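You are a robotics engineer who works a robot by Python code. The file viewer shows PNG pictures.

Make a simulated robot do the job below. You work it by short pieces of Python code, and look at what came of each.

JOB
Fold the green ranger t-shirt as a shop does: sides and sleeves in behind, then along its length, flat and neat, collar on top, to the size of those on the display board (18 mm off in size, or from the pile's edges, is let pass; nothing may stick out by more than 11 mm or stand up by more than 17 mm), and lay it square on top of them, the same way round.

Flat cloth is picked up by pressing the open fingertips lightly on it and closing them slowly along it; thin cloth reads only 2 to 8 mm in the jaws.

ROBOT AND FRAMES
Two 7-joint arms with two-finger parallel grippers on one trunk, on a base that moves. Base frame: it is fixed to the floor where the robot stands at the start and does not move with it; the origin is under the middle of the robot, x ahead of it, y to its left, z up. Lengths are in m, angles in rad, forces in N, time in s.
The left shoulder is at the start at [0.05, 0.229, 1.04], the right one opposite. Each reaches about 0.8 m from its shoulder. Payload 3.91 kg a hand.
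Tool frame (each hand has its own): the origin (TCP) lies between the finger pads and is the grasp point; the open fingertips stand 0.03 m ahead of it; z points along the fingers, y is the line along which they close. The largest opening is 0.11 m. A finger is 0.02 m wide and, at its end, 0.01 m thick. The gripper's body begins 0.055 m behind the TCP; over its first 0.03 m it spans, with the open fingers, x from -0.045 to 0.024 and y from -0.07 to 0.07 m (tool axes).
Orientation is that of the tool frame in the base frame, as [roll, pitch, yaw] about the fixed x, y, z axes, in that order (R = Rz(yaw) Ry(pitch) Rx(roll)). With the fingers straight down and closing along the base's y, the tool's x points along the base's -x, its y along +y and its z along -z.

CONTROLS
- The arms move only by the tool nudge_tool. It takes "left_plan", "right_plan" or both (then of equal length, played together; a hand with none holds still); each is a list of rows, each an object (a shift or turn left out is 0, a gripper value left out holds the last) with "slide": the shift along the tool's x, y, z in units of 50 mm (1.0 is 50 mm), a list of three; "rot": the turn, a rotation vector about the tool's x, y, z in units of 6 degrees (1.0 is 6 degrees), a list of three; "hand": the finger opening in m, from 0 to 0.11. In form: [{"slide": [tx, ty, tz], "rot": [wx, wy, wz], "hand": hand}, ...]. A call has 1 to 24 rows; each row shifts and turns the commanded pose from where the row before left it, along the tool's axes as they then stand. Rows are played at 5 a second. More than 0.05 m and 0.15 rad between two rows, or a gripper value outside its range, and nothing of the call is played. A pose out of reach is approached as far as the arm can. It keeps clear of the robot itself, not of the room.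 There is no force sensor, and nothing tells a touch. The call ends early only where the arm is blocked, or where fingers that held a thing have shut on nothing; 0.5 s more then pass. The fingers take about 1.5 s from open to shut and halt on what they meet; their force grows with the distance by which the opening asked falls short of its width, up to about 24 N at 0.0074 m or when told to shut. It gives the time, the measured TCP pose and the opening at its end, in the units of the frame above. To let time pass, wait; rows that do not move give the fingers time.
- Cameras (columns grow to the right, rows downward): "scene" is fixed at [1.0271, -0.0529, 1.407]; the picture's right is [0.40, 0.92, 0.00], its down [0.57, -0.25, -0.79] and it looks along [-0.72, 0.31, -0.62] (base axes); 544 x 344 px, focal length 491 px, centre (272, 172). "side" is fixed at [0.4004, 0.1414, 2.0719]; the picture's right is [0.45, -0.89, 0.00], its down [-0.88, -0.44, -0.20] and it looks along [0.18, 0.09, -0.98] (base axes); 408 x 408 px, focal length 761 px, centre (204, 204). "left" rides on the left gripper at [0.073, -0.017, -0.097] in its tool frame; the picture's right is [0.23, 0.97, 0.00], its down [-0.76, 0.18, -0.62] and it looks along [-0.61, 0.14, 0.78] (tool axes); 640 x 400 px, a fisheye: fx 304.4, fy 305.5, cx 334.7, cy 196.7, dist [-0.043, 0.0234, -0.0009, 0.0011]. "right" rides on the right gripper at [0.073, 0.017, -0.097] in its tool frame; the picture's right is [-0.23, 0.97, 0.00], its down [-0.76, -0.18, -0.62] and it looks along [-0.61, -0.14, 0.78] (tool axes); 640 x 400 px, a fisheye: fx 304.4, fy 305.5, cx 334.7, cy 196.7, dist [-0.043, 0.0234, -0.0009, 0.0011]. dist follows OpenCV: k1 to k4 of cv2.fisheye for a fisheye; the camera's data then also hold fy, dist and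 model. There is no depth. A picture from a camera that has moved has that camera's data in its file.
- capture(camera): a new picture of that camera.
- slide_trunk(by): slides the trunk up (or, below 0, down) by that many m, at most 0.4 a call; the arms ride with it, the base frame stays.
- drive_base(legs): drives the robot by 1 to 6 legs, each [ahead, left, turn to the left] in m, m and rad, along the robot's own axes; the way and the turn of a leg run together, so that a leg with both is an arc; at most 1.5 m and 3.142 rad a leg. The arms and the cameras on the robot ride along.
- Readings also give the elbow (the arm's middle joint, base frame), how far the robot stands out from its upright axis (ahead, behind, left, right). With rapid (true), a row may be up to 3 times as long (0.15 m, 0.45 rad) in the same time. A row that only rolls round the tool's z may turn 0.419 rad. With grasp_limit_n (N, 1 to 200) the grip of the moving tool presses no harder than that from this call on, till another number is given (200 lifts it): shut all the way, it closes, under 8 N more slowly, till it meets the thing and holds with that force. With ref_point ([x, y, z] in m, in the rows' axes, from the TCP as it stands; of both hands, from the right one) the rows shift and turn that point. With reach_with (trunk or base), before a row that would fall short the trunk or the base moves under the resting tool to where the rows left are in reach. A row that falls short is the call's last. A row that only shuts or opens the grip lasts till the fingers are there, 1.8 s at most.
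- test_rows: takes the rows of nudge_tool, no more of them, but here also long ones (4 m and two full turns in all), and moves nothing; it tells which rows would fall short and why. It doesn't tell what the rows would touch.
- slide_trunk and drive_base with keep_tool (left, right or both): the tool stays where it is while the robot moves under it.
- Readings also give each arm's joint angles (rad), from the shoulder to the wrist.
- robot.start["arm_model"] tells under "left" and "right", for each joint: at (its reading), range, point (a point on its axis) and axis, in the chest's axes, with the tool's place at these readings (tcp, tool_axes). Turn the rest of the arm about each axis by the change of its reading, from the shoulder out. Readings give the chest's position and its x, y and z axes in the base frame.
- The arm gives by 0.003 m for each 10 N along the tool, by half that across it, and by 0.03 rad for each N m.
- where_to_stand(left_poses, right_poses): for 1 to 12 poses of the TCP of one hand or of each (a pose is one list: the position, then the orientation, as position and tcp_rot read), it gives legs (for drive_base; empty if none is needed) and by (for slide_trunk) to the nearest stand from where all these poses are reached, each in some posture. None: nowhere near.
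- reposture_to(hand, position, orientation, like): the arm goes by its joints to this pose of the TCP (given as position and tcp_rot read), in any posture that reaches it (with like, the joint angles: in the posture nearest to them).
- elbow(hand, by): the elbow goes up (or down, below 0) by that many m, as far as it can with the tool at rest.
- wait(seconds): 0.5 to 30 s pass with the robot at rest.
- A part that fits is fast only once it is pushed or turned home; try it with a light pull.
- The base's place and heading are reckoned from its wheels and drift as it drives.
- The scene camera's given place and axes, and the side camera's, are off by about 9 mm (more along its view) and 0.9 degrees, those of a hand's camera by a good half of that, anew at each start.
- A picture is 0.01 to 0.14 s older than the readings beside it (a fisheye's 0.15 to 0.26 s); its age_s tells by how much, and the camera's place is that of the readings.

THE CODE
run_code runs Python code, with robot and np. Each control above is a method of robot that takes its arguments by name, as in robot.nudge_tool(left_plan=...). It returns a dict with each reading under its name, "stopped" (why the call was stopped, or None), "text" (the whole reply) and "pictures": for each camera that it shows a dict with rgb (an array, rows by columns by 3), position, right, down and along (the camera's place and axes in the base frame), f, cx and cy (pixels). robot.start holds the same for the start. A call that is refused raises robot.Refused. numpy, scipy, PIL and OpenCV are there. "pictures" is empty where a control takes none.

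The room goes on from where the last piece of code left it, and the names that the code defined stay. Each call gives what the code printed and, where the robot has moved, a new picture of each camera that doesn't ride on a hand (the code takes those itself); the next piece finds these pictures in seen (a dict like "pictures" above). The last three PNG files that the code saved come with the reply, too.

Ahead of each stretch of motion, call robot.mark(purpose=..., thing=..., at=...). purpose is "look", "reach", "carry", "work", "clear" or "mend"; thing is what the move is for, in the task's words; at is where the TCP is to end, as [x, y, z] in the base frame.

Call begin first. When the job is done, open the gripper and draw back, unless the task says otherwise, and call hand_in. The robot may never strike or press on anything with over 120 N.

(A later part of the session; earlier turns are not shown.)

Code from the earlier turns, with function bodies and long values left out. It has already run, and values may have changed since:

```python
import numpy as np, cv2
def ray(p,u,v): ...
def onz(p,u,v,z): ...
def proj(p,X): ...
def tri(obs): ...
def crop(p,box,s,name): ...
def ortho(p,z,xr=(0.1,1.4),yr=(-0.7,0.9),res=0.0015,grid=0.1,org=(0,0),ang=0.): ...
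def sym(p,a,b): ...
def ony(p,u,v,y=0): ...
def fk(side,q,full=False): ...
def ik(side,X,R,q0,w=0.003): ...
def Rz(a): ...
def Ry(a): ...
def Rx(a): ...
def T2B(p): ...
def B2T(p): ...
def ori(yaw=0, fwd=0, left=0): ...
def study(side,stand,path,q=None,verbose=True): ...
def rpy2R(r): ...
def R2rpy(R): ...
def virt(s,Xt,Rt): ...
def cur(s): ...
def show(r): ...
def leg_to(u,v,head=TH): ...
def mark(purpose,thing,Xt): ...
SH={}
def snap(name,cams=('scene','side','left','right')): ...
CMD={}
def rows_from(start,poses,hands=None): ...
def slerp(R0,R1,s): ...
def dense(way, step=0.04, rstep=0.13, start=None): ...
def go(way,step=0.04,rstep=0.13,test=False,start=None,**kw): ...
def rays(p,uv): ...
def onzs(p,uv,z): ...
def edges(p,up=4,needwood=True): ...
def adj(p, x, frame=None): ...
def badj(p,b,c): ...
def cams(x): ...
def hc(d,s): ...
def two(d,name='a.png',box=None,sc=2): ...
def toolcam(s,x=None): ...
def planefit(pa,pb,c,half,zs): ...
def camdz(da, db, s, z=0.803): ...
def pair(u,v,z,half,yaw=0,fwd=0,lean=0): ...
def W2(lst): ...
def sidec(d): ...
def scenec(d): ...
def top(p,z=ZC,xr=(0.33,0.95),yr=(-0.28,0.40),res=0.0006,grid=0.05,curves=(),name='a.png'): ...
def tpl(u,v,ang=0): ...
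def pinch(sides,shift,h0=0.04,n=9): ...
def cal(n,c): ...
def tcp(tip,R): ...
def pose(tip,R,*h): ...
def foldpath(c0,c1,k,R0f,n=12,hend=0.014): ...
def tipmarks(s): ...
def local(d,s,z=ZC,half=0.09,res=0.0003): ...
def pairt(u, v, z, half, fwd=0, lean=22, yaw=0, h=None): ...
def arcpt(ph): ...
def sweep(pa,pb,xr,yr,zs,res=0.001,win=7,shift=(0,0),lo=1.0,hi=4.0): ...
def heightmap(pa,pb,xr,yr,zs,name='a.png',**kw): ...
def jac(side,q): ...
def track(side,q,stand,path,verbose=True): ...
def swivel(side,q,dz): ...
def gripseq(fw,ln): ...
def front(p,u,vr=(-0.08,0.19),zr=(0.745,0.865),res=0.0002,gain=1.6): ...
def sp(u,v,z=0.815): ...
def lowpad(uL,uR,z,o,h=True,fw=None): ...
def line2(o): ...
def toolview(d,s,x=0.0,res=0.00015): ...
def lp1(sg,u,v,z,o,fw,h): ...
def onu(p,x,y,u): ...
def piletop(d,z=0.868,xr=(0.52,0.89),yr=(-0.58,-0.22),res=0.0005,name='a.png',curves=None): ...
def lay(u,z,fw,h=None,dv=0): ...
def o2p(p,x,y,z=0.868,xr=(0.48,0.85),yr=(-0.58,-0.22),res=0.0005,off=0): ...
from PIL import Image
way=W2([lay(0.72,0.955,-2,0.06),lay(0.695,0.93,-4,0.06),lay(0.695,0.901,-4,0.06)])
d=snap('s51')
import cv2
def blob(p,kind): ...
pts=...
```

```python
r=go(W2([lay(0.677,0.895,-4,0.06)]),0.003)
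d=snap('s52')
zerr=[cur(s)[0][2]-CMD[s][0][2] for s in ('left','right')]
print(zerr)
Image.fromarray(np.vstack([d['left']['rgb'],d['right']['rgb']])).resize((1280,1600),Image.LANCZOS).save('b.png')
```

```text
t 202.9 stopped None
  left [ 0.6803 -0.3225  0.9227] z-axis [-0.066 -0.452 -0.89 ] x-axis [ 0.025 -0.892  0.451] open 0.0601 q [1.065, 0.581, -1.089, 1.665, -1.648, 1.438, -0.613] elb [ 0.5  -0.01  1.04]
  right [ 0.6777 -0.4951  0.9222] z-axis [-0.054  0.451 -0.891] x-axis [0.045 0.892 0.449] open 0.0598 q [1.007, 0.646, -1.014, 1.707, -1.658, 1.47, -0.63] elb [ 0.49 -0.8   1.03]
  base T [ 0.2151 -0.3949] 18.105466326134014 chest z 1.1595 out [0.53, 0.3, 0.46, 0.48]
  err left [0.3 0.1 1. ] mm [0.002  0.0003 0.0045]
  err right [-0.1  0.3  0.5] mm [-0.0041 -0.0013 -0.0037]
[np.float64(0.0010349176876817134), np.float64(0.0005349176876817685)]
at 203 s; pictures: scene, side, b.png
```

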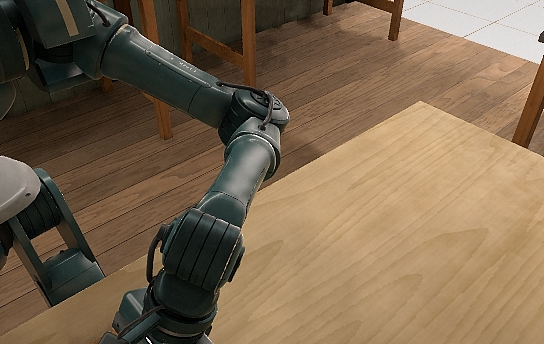

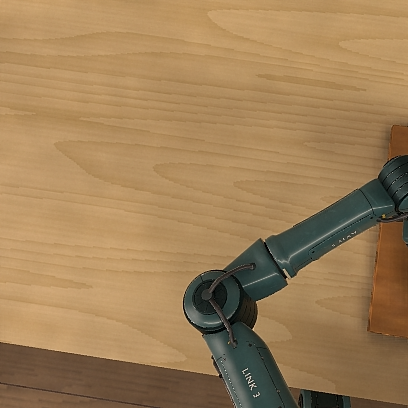

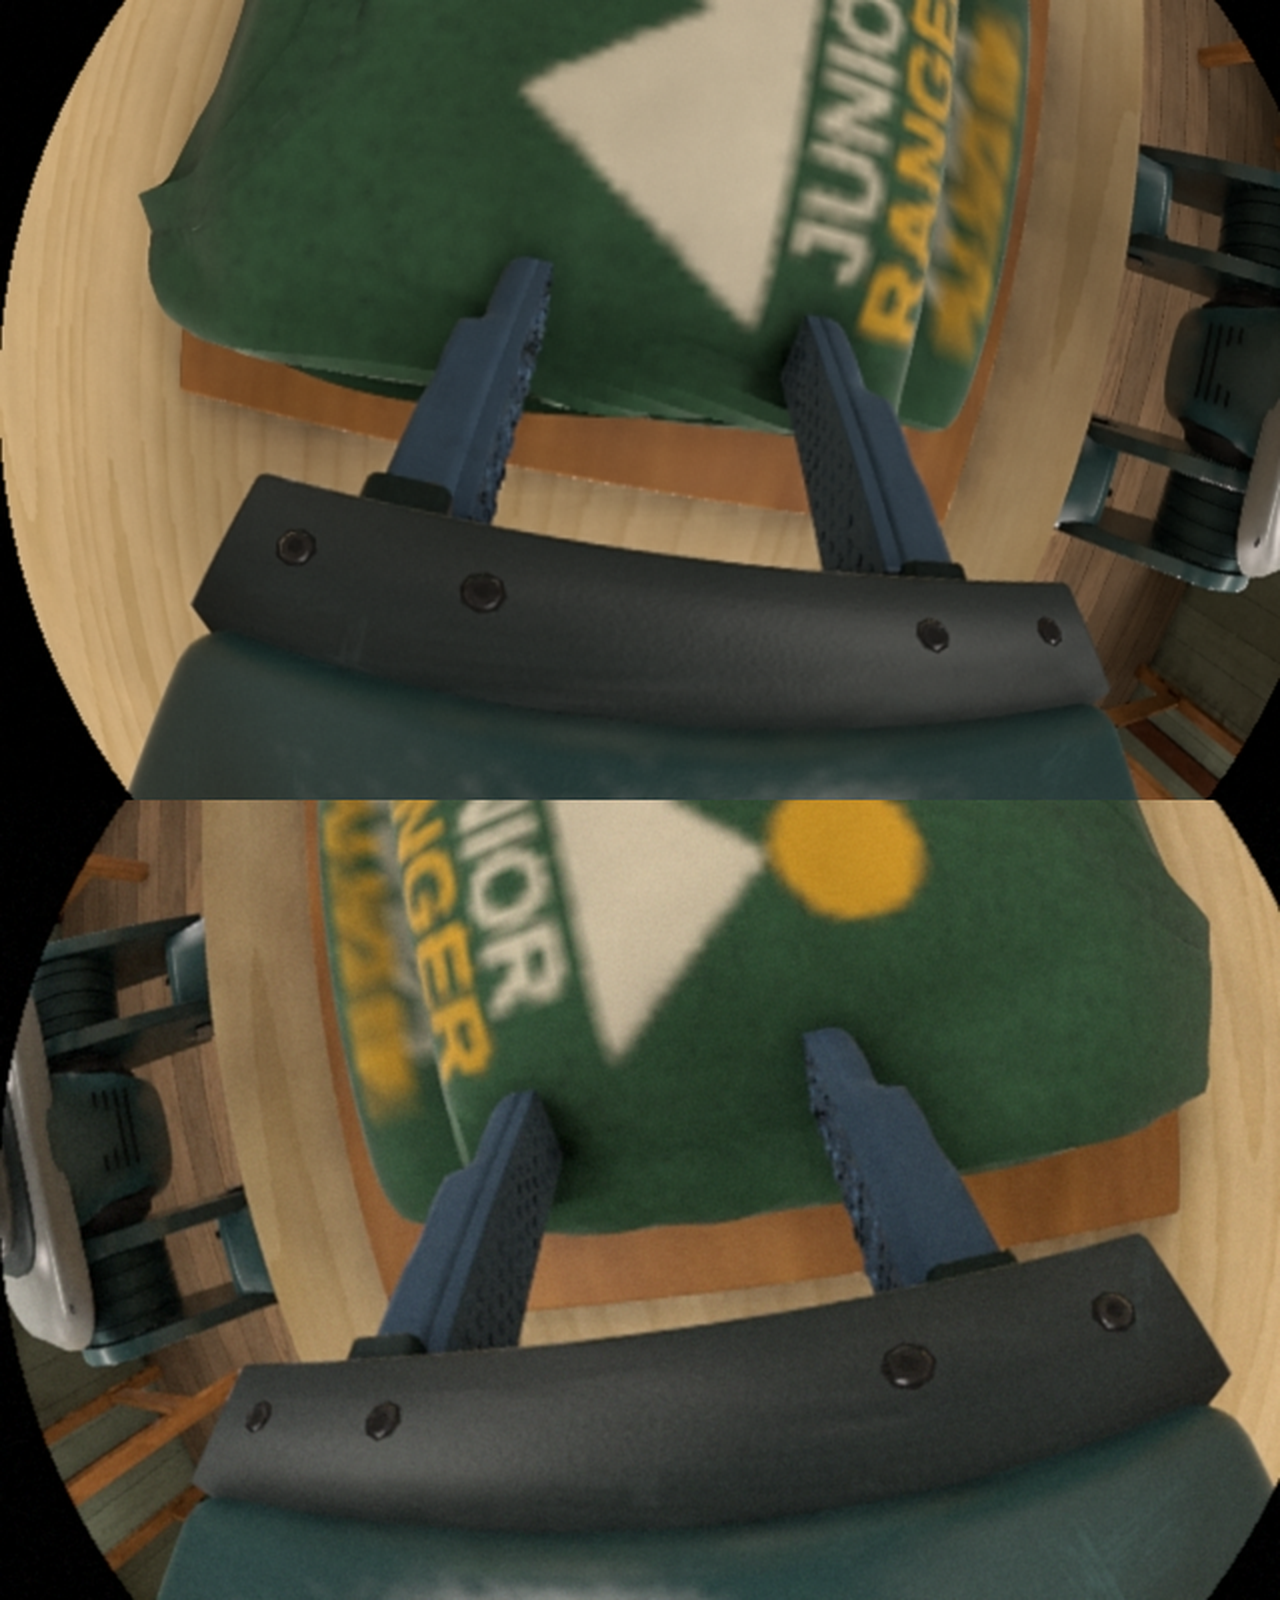

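```python
r=go(W2([lay(0.665,0.895,-4,0.06)]),0.004)
d=snap('s53')
Image.fromarray(np.vstack([d['left']['rgb'],d['right']['rgb']])).resize((1280,1600),Image.LANCZOS).save('b.png')
```

```text
t 204.2 stopped None
  left [ 0.6682 -0.3218  0.9217] z-axis [-0.065 -0.457 -0.887] x-axis [ 0.016 -0.889  0.457] open 0.0605 q [1.045, 0.607, -1.086, 1.723, -1.651, 1.426, -0.595] elb [ 0.5  -0.    1.04]
  right [ 0.6664 -0.4952  0.9215] z-axis [-0.057  0.455 -0.889] x-axis [0.039 0.89  0.454] open 0.0601 q [0.988, 0.67, -1.011, 1.756, -1.656, 1.461, -0.614] elb [ 0.48 -0.8   1.03]
  base T [ 0.2151 -0.3949] 18.105466326134014 chest z 1.1594 out [0.52, 0.3, 0.46, 0.48]
  err left [0.3 0.6 0. ] mm [-0.0049 -0.0043 -0.0033]
  err right [ 0.6  0.  -0.2] mm [ 0.0009 -0.0016  0.0033]
at 204 s; pictures: scene, side, b.png
```

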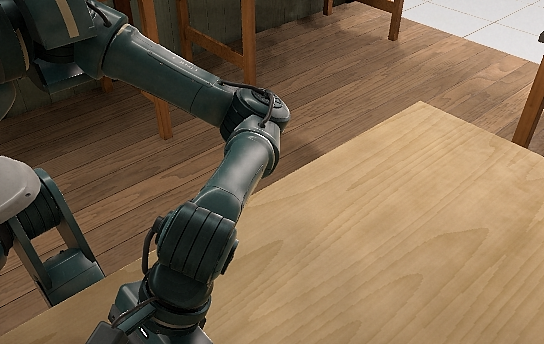

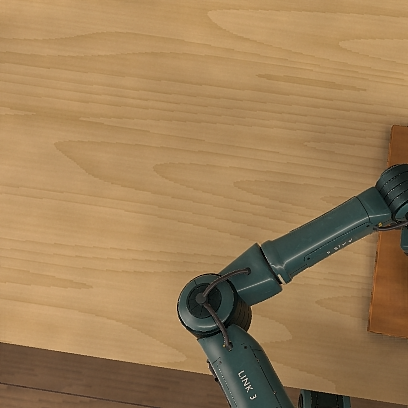

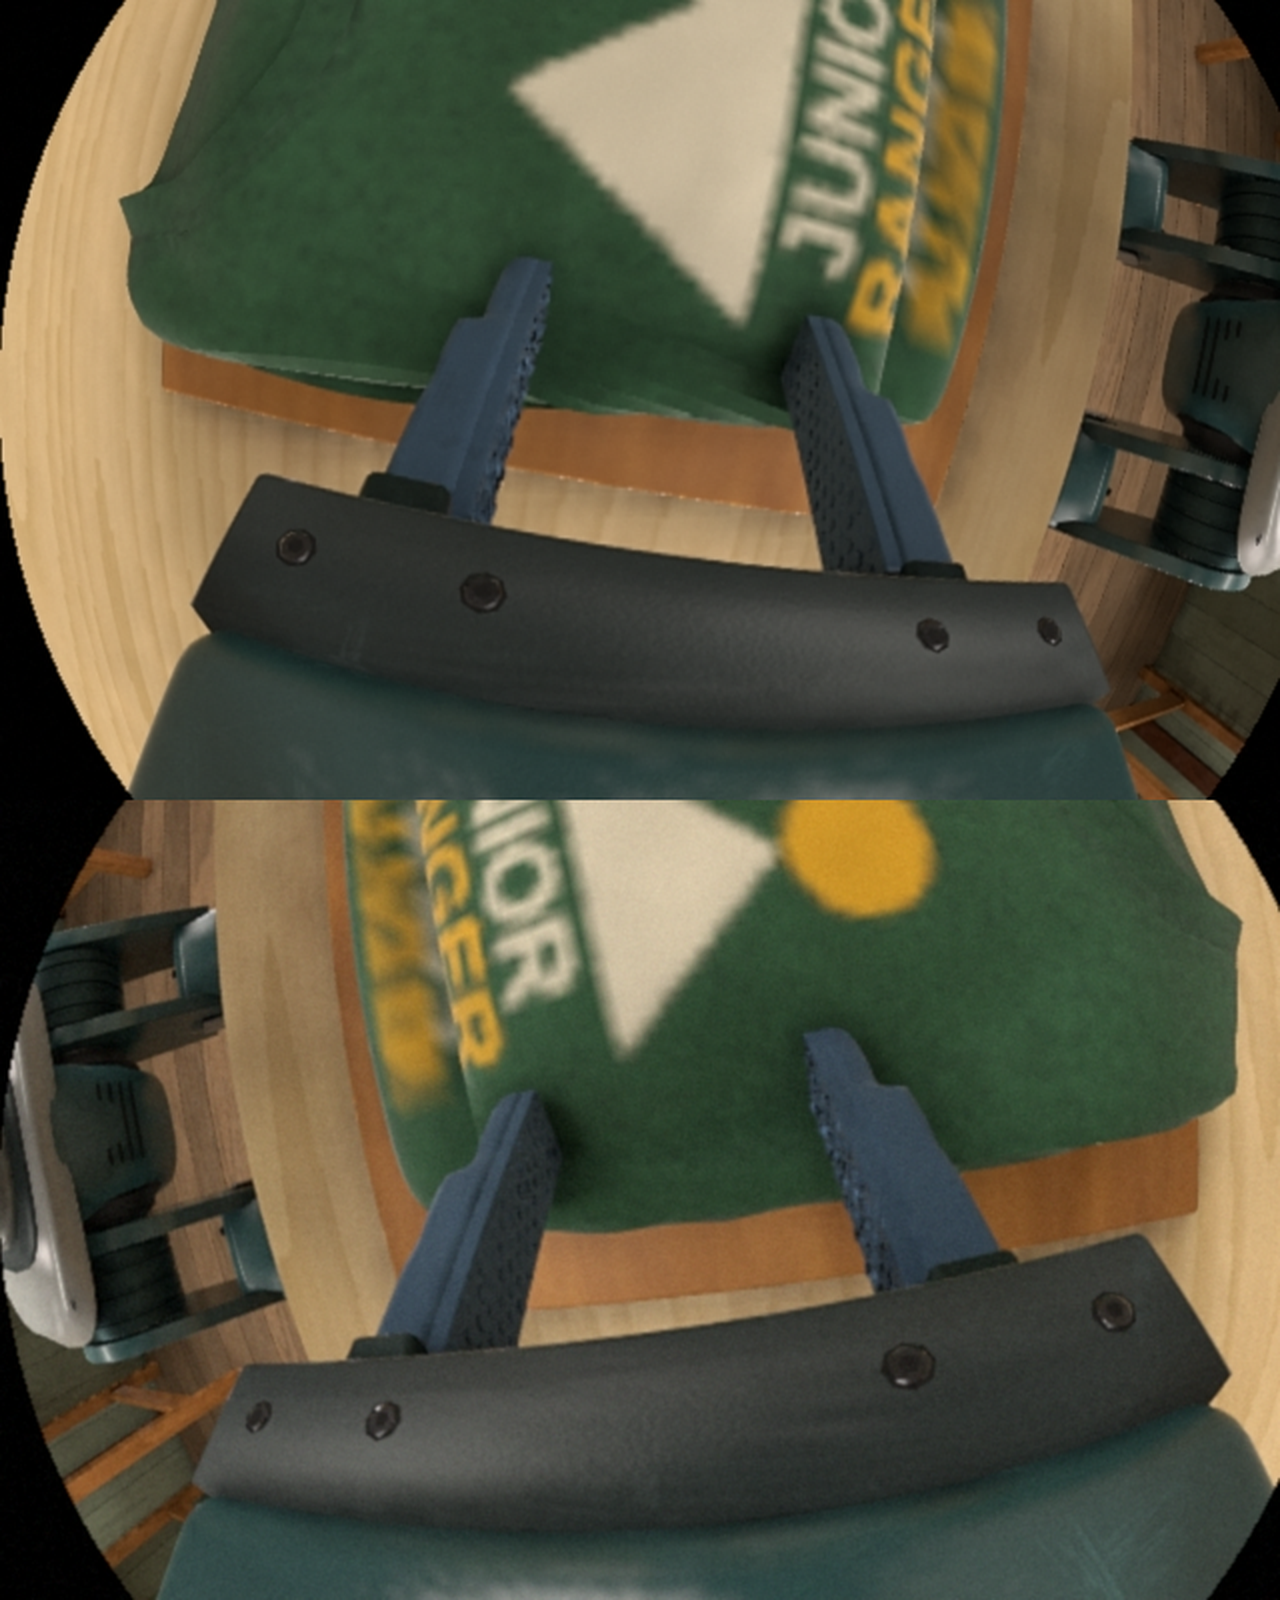

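```python
pts['s52']={'left':{'peak':(520,91),'base':(754,332),'cpt':(139,196)},'right':{'sun':(847,848-800),'base':(614,1066-800),'cpt':(1209,920-800)}}
pts['s53']={'left':{'peak':(509,89),'base':(745,327),'cpt':(119,200)},'right':{'sun':(857,846-800),'base':(626,1061-800),'cpt':(1241,922-800)}}
for k in pts:
    for s in pts[k]:
        p=hc(SH[k],s)
        print(k,s,{n:np.round(B2T(onz(p,x/2-0.25,y/2-0.25,0.876 if n=='cpt' else 0.902))[:2],4).tolist() for n,(x,y) in pts[k][s].items()})
ims=[]
for k in ['s50','s51','s52','s53']:
    piletop(SH[k],z=0.90,name='t.png')
    ims.append(np.array(Image.open('t.png').convert('RGB')))
Image.fromarray(np.vstack([ims[0],ims[3]])).save('a.png')
import os; os.remove('t.png')
```

```text
s50 left {'peak': [0.7334, -0.3843], 'base': [0.6666, -0.3369], 'cpt': [0.8526, -0.3499], 'Rb': [0.6154, -0.343]}
s50 right {'sun': [0.7338, -0.4321], 'base': [0.6685, -0.4682], 'notch': [0.6975, -0.4109], 'cpt': [0.8481, -0.4524]}
s51 left {'peak': [0.7253, -0.384], 'base': [0.6559, -0.3379], 'cpt': [0.8517, -0.3481], 'Rb': [0.6111, -0.3432]}
s51 right {'sun': [0.7273, -0.4324], 'base': [0.6639, -0.4698], 'notch': [0.691, -0.4118], 'cpt': [0.8473, -0.4523]}
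s52 left {'peak': [0.7255, -0.3829], 'base': [0.6585, -0.3368], 'cpt': [0.8532, -0.3485]}
s52 right {'sun': [0.7264, -0.432], 'base': [0.6635, -0.4702], 'cpt': [0.8481, -0.4528]}
s53 left {'peak': [0.716, -0.3829], 'base': [0.6494, -0.3369], 'cpt': [0.8516, -0.3477]}
s53 right {'sun': [0.717, -0.4318], 'base': [0.6553, -0.47], 'cpt': [0.8517, -0.4524]}
at 204 s; pictures: a.png
```

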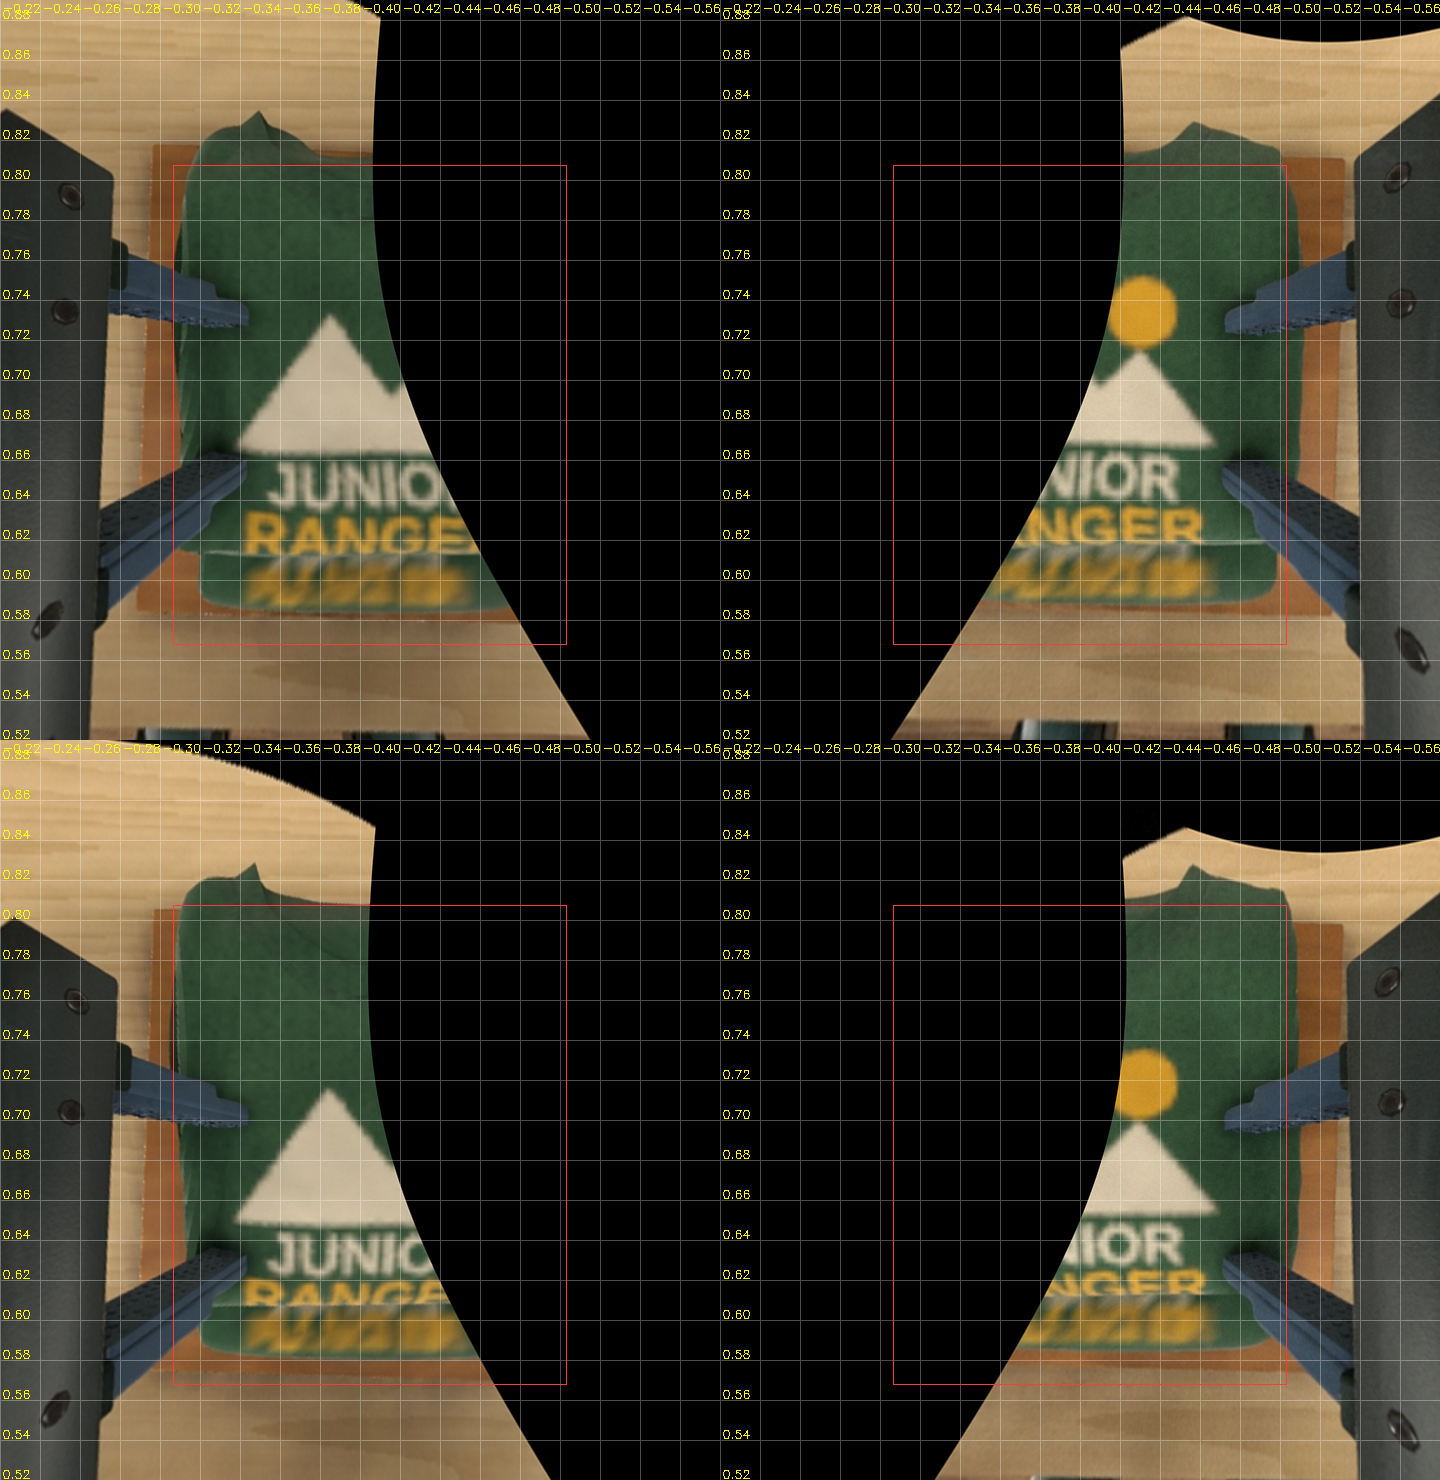

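```python
def layz(u,zl,zr,fw,h=0.06):
    a=lay(u,zl,fw,h); b=lay(u,zr,fw,h)
    if isinstance(a,dict): return {'left':a['left'],'right':b['right']}
    return type(a)([a[0],b[1]])
print(type(lay(0.665,0.895,0,0.06)))
Z={'left':0.895,'right':0.895}; done={'left':False,'right':False}
for i in range(4):
    for s in Z:
        if not done[s]: Z[s]-=0.003
    r=go(W2([layz(0.665,Z['left'],Z['right'],-2 if i==0 else -1)]),0.004)
    for s in Z:
        e=cur(s)[0][2]-CMD[s][0][2]
        if e>0.0013: done[s]=True
    print(Z,done)
    if all(done.values()): break
d=snap('s54')
Image.fromarray(np.vstack([d['left']['rgb'],d['right']['rgb']])).resize((1280,1600),Image.LANCZOS).save('b.png')
```

```text
<class 'tuple'>
t 204.9 stopped None
  left [ 0.6672 -0.3223  0.92  ] z-axis [-0.033 -0.451 -0.892] x-axis [ 0.011 -0.892  0.451] open 0.0605 q [1.04, 0.618, -1.093, 1.752, -1.688, 1.407, -0.574] elb [ 0.5  -0.    1.03]
  right [ 0.6651 -0.4953  0.9196] z-axis [-0.023  0.455 -0.89 ] x-axis [0.023 0.89  0.455] open 0.0598 q [0.977, 0.684, -1.012, 1.789, -1.689, 1.433, -0.609] elb [ 0.48 -0.81  1.03]
  base T [ 0.2151 -0.3949] 18.105466326134014 chest z 1.1595 out [0.52, 0.3, 0.46, 0.48]
  err left [0.2 0.1 1.3] mm [ 0.0029 -0.0005  0.0066]
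  err right [ 0.2 -0.1  0.9] mm [ 0.001  -0.0041  0.0022]
{'left': 0.892, 'right': 0.892} {'left': False, 'right': False}
t 205.7 stopped None
  left [ 0.6665 -0.3225  0.9187] z-axis [-0.019 -0.457 -0.889] x-axis [-0.002 -0.889  0.457] open 0.0605 q [1.033, 0.623, -1.093, 1.763, -1.7, 1.389, -0.583] elb [0.49 0.   1.03]
  right [ 0.6647 -0.4952  0.9185] z-axis [-0.011  0.455 -0.89 ] x-axis [0.02  0.89  0.455] open 0.0598 q [0.972, 0.688, -1.014, 1.796, -1.702, 1.422, -0.609] elb [ 0.48 -0.81  1.03]
  base T [ 0.2151 -0.3949] 18.105466326134014 chest z 1.1595 out [0.51, 0.3, 0.47, 0.49]
  err left [-0.  -0.1  3. ] mm [-0.0038 -0.0018  0.0021]
  err right [0.3 0.  2.8] mm [ 0.0009  0.0018 -0.0007]
{'left': 0.889, 'right': 0.889} {'left': True, 'right': True}
at 206 s; pictures: scene, side, b.png
```

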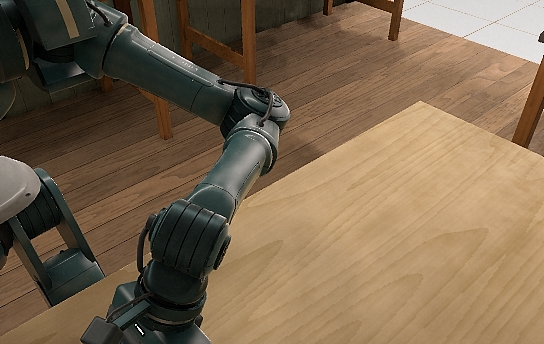

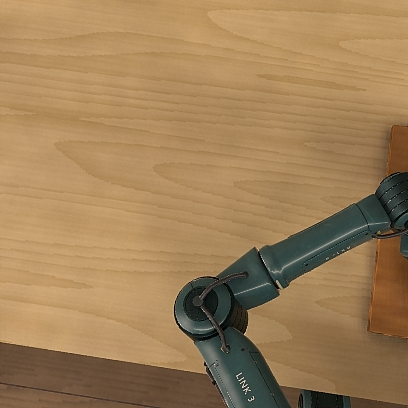

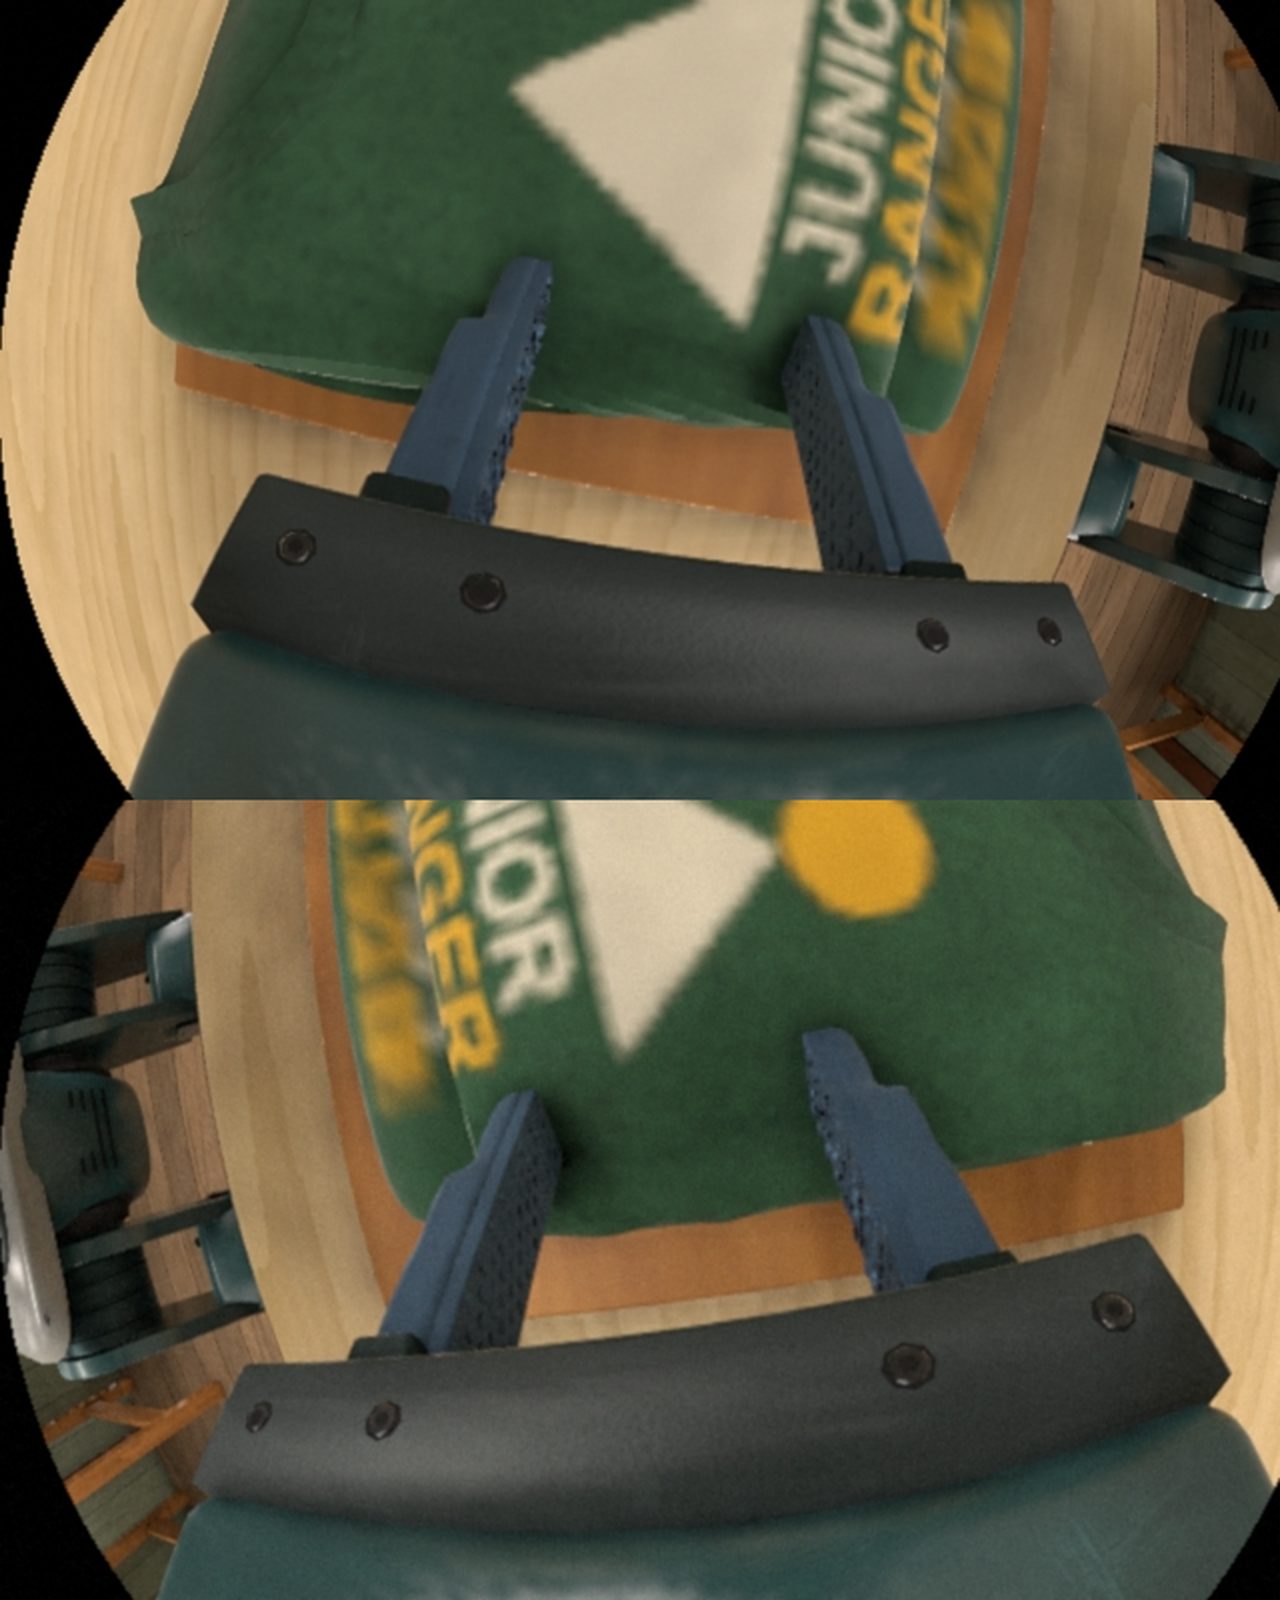

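```python
r=go(W2([lay(0.655,0.891,-1,0.06)]),0.003)
d=snap('s55')
Image.fromarray(np.vstack([d['left']['rgb'],d['right']['rgb']])).resize((1280,1600),Image.LANCZOS).save('b.png')
```

```text
t 207.1 stopped None
  left [ 0.6583 -0.3225  0.9185] z-axis [-0.013 -0.459 -0.888] x-axis [-0.009 -0.888  0.459] open 0.0601 q [1.023, 0.641, -1.094, 1.805, -1.709, 1.382, -0.565] elb [0.49 0.   1.03]
  right [ 0.6549 -0.4952  0.9184] z-axis [ 0.001  0.454 -0.891] x-axis [0.018 0.891 0.454] open 0.0601 q [0.958, 0.709, -1.014, 1.85, -1.717, 1.412, -0.578] elb [ 0.47 -0.81  1.03]
  base T [ 0.2151 -0.3949] 18.105466326134014 chest z 1.1595 out [0.5, 0.3, 0.47, 0.49]
  err left [ 1.8 -0.2  0.8] mm [-0.0059 -0.0097 -0.0018]
  err right [ 0.5 -0.   0.7] mm [-0.0004 -0.0098 -0.0046]
at 208 s; pictures: scene, side, b.png
```

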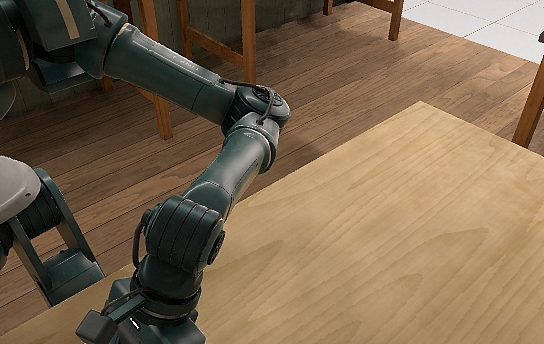

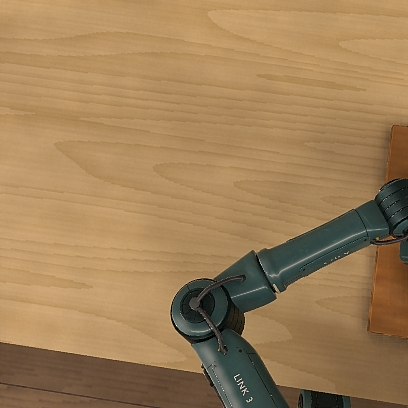

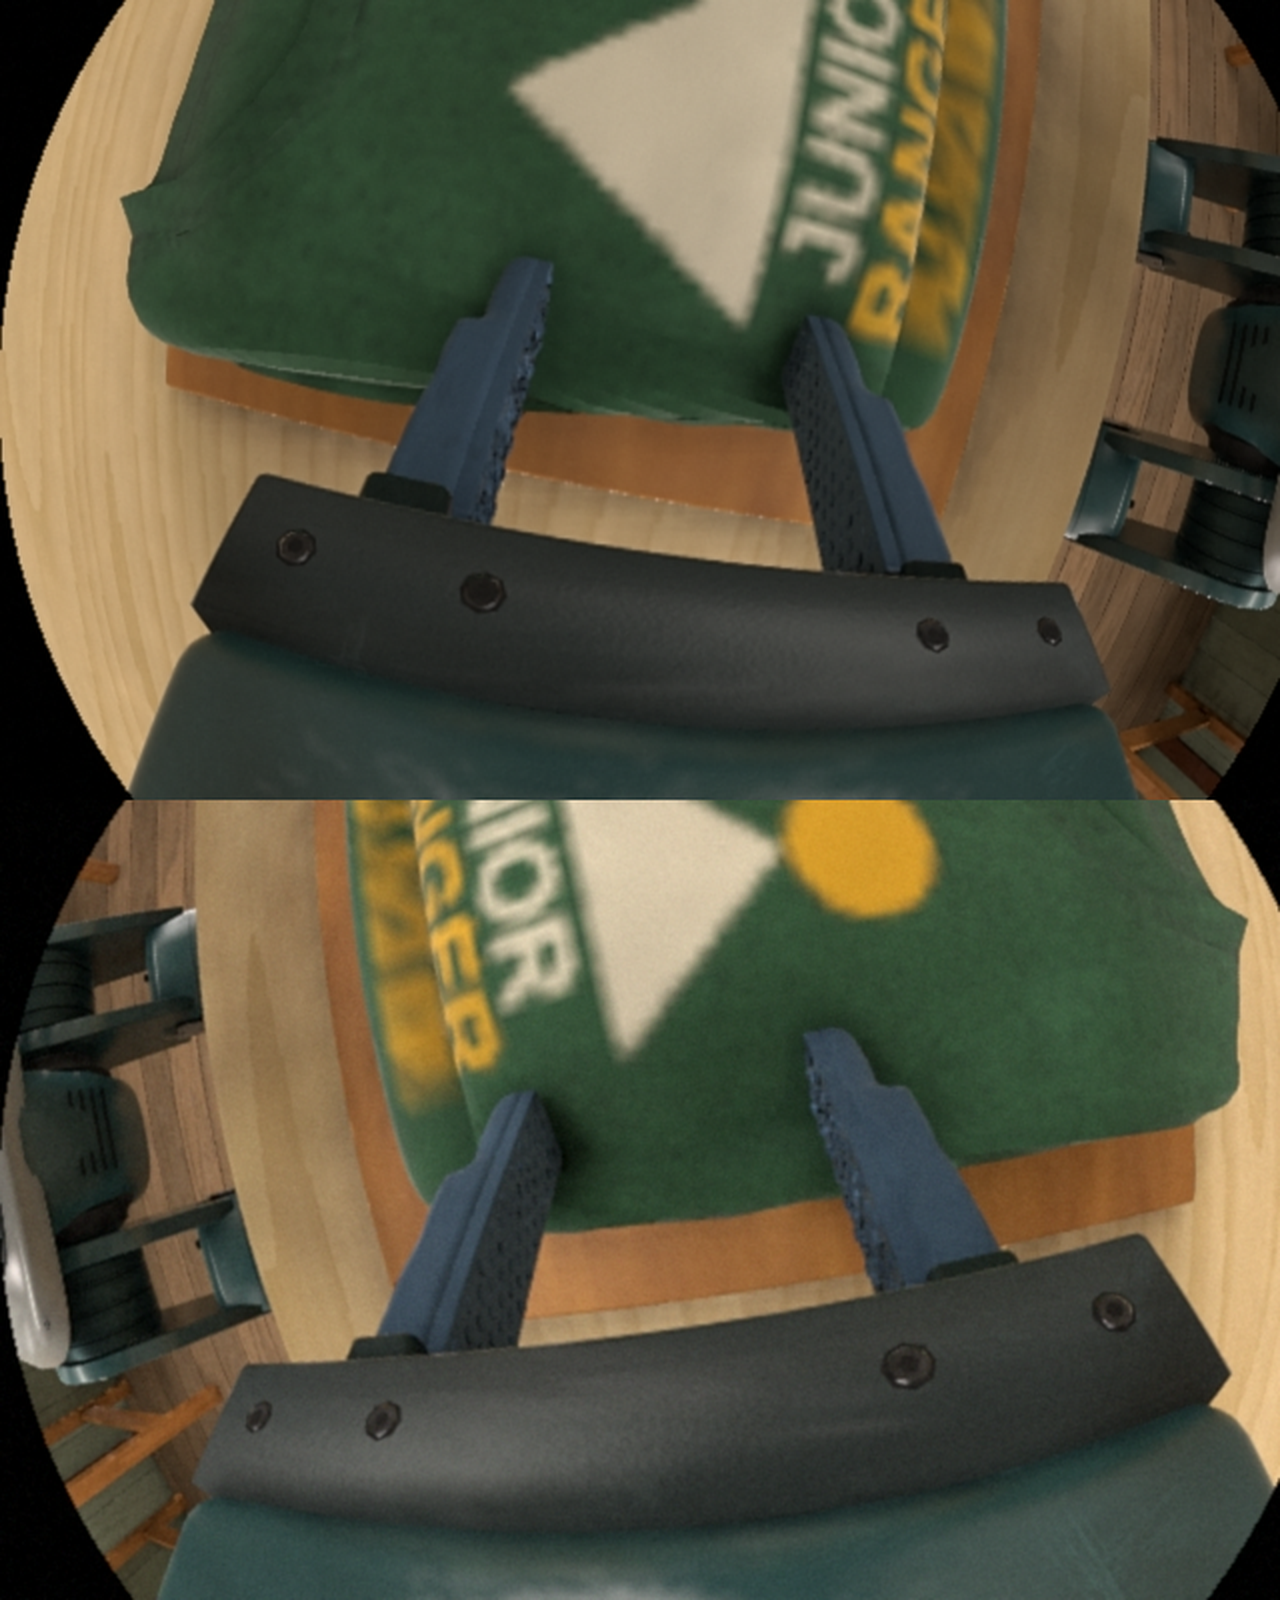

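```python
r=go(W2([lay(0.642,0.8905,-1,0.06)]),0.003)
d=snap('s56')
Image.fromarray(np.vstack([d['left']['rgb'],d['right']['rgb']])).resize((1280,1600),Image.LANCZOS).save('b.png')
piletop(d,z=0.893,name='a.png')
```

```text
t 209.3 stopped None
  left [ 0.6434 -0.3218  0.9183] z-axis [-0.02  -0.455 -0.89 ] x-axis [-0.005 -0.89   0.456] open 0.0601 q [1.009, 0.663, -1.096, 1.862, -1.714, 1.382, -0.527] elb [0.48 0.01 1.03]
  right [ 0.642  -0.4949  0.9179] z-axis [-0.004  0.458 -0.889] x-axis [0.016 0.889 0.458] open 0.0601 q [0.941, 0.73, -1.012, 1.899, -1.716, 1.405, -0.557] elb [ 0.47 -0.82  1.02]
  base T [ 0.2151 -0.3949] 18.105466326134014 chest z 1.1595 out [0.49, 0.3, 0.48, 0.5]
  err left [-0.2  0.3  1.1] mm [-0.0018 -0.0018 -0.0009]
  err right [0.6 0.  0.7] mm [ 0.0047 -0.0063  0.0002]
at 209 s; pictures: scene, side, b.png, a.png
```

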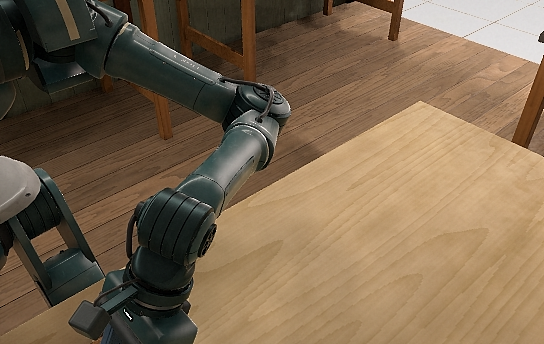

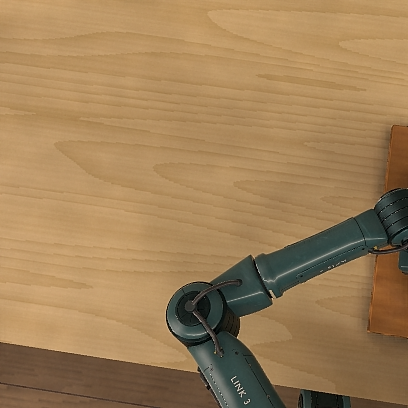

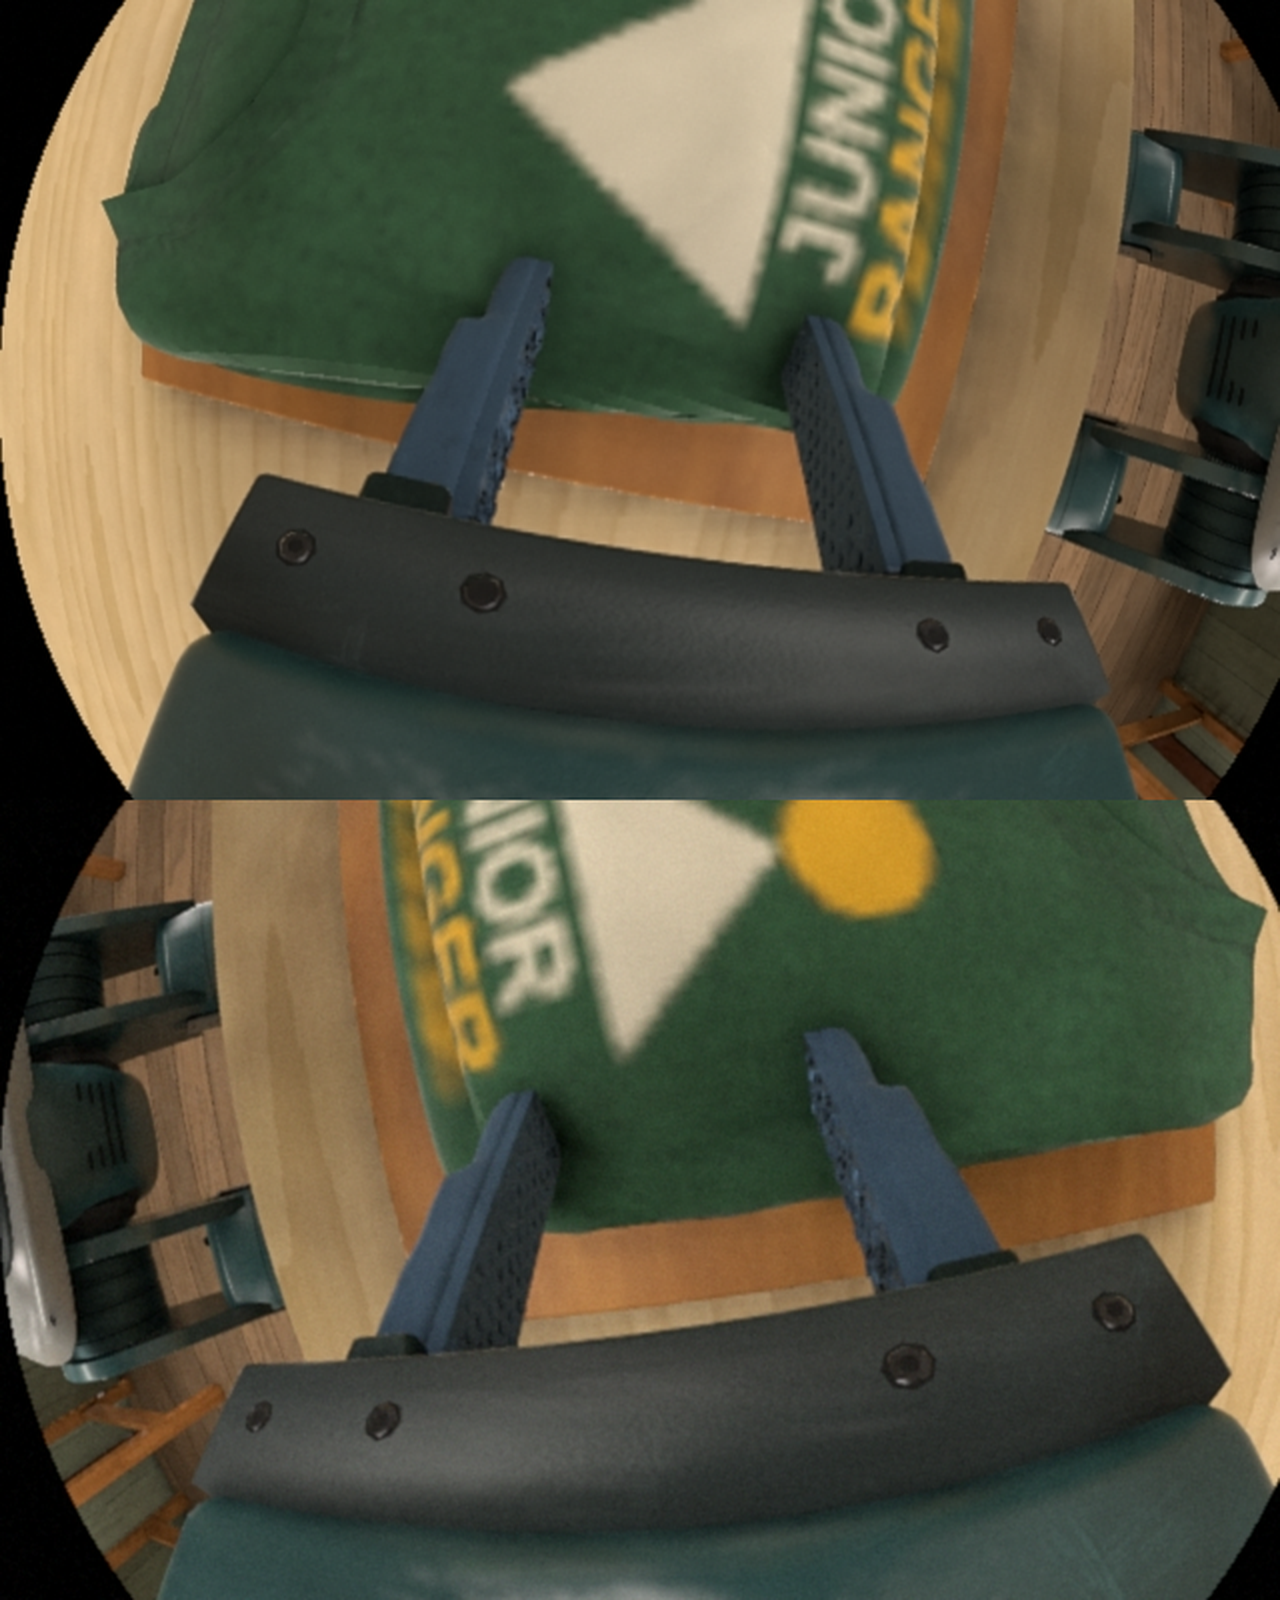

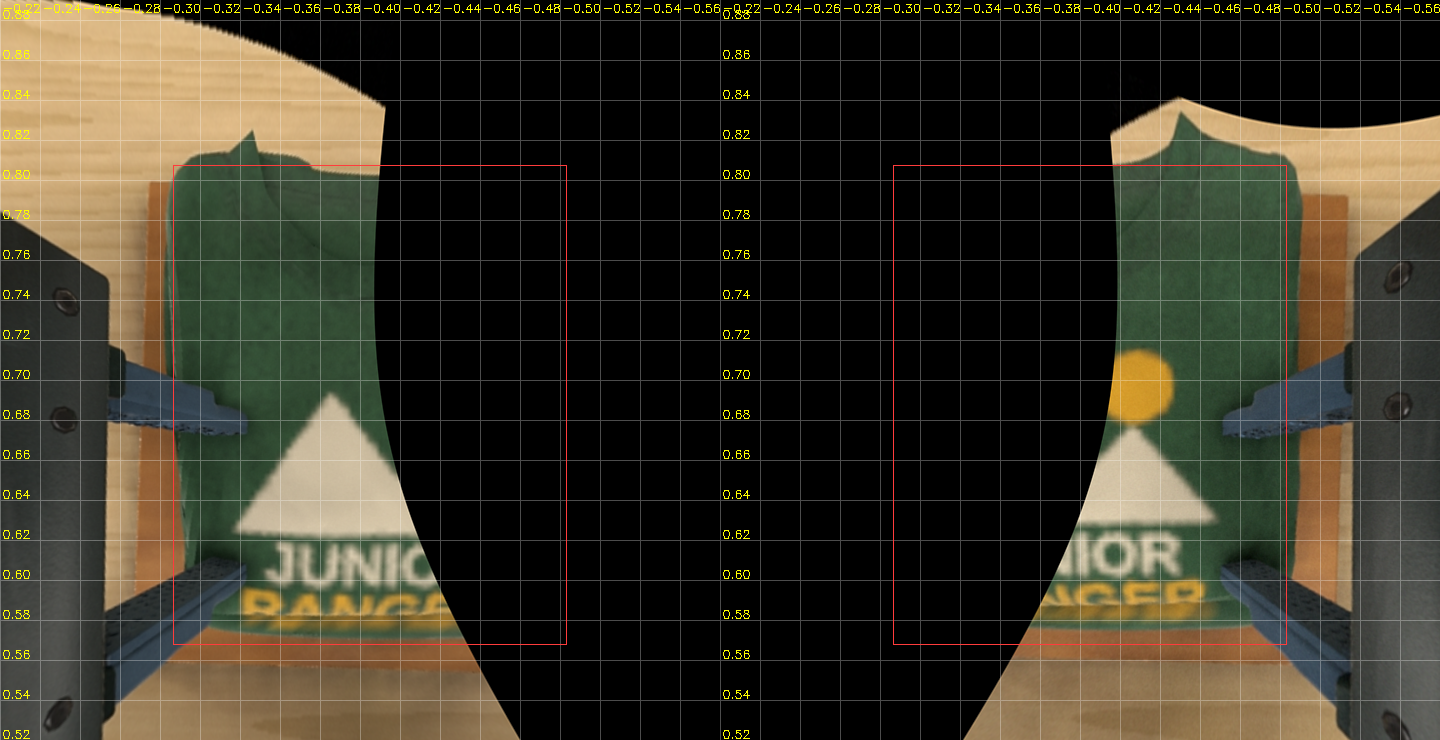

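```python
mark('mend','green ranger t-shirt (slide it square onto the pile)',[0.621,-0.409,0.918])
r=go(W2([lay(0.628,0.890,-1,0.06)]),0.003)
d=snap('s57')
Image.fromarray(np.vstack([d['left']['rgb'],d['right']['rgb']])).resize((1280,1600),Image.LANCZOS).save('b.png')
piletop(d,z=0.893,name='a.png')
```

```text
t 210.6 stopped None
  left [ 0.6301 -0.3217  0.9179] z-axis [-0.017 -0.455 -0.89 ] x-axis [-0.006 -0.89   0.456] open 0.0605 q [0.993, 0.684, -1.098, 1.918, -1.728, 1.375, -0.492] elb [0.48 0.02 1.03]
  right [ 0.6278 -0.4947  0.9179] z-axis [-0.003  0.452 -0.892] x-axis [0.02  0.892 0.452] open 0.0605 q [0.927, 0.75, -1.016, 1.957, -1.728, 1.403, -0.515] elb [ 0.46 -0.82  1.03]
  base T [ 0.2151 -0.3949] 18.105466326134014 chest z 1.1595 out [0.48, 0.3, 0.48, 0.5]
  err left [0.6 0.3 1.2] mm [-0.0019 -0.0053 -0.0011]
  err right [0.4 0.1 1.2] mm [-0.0023 -0.0053 -0.0043]
at 212 s; pictures: scene, side, b.png, a.png
```

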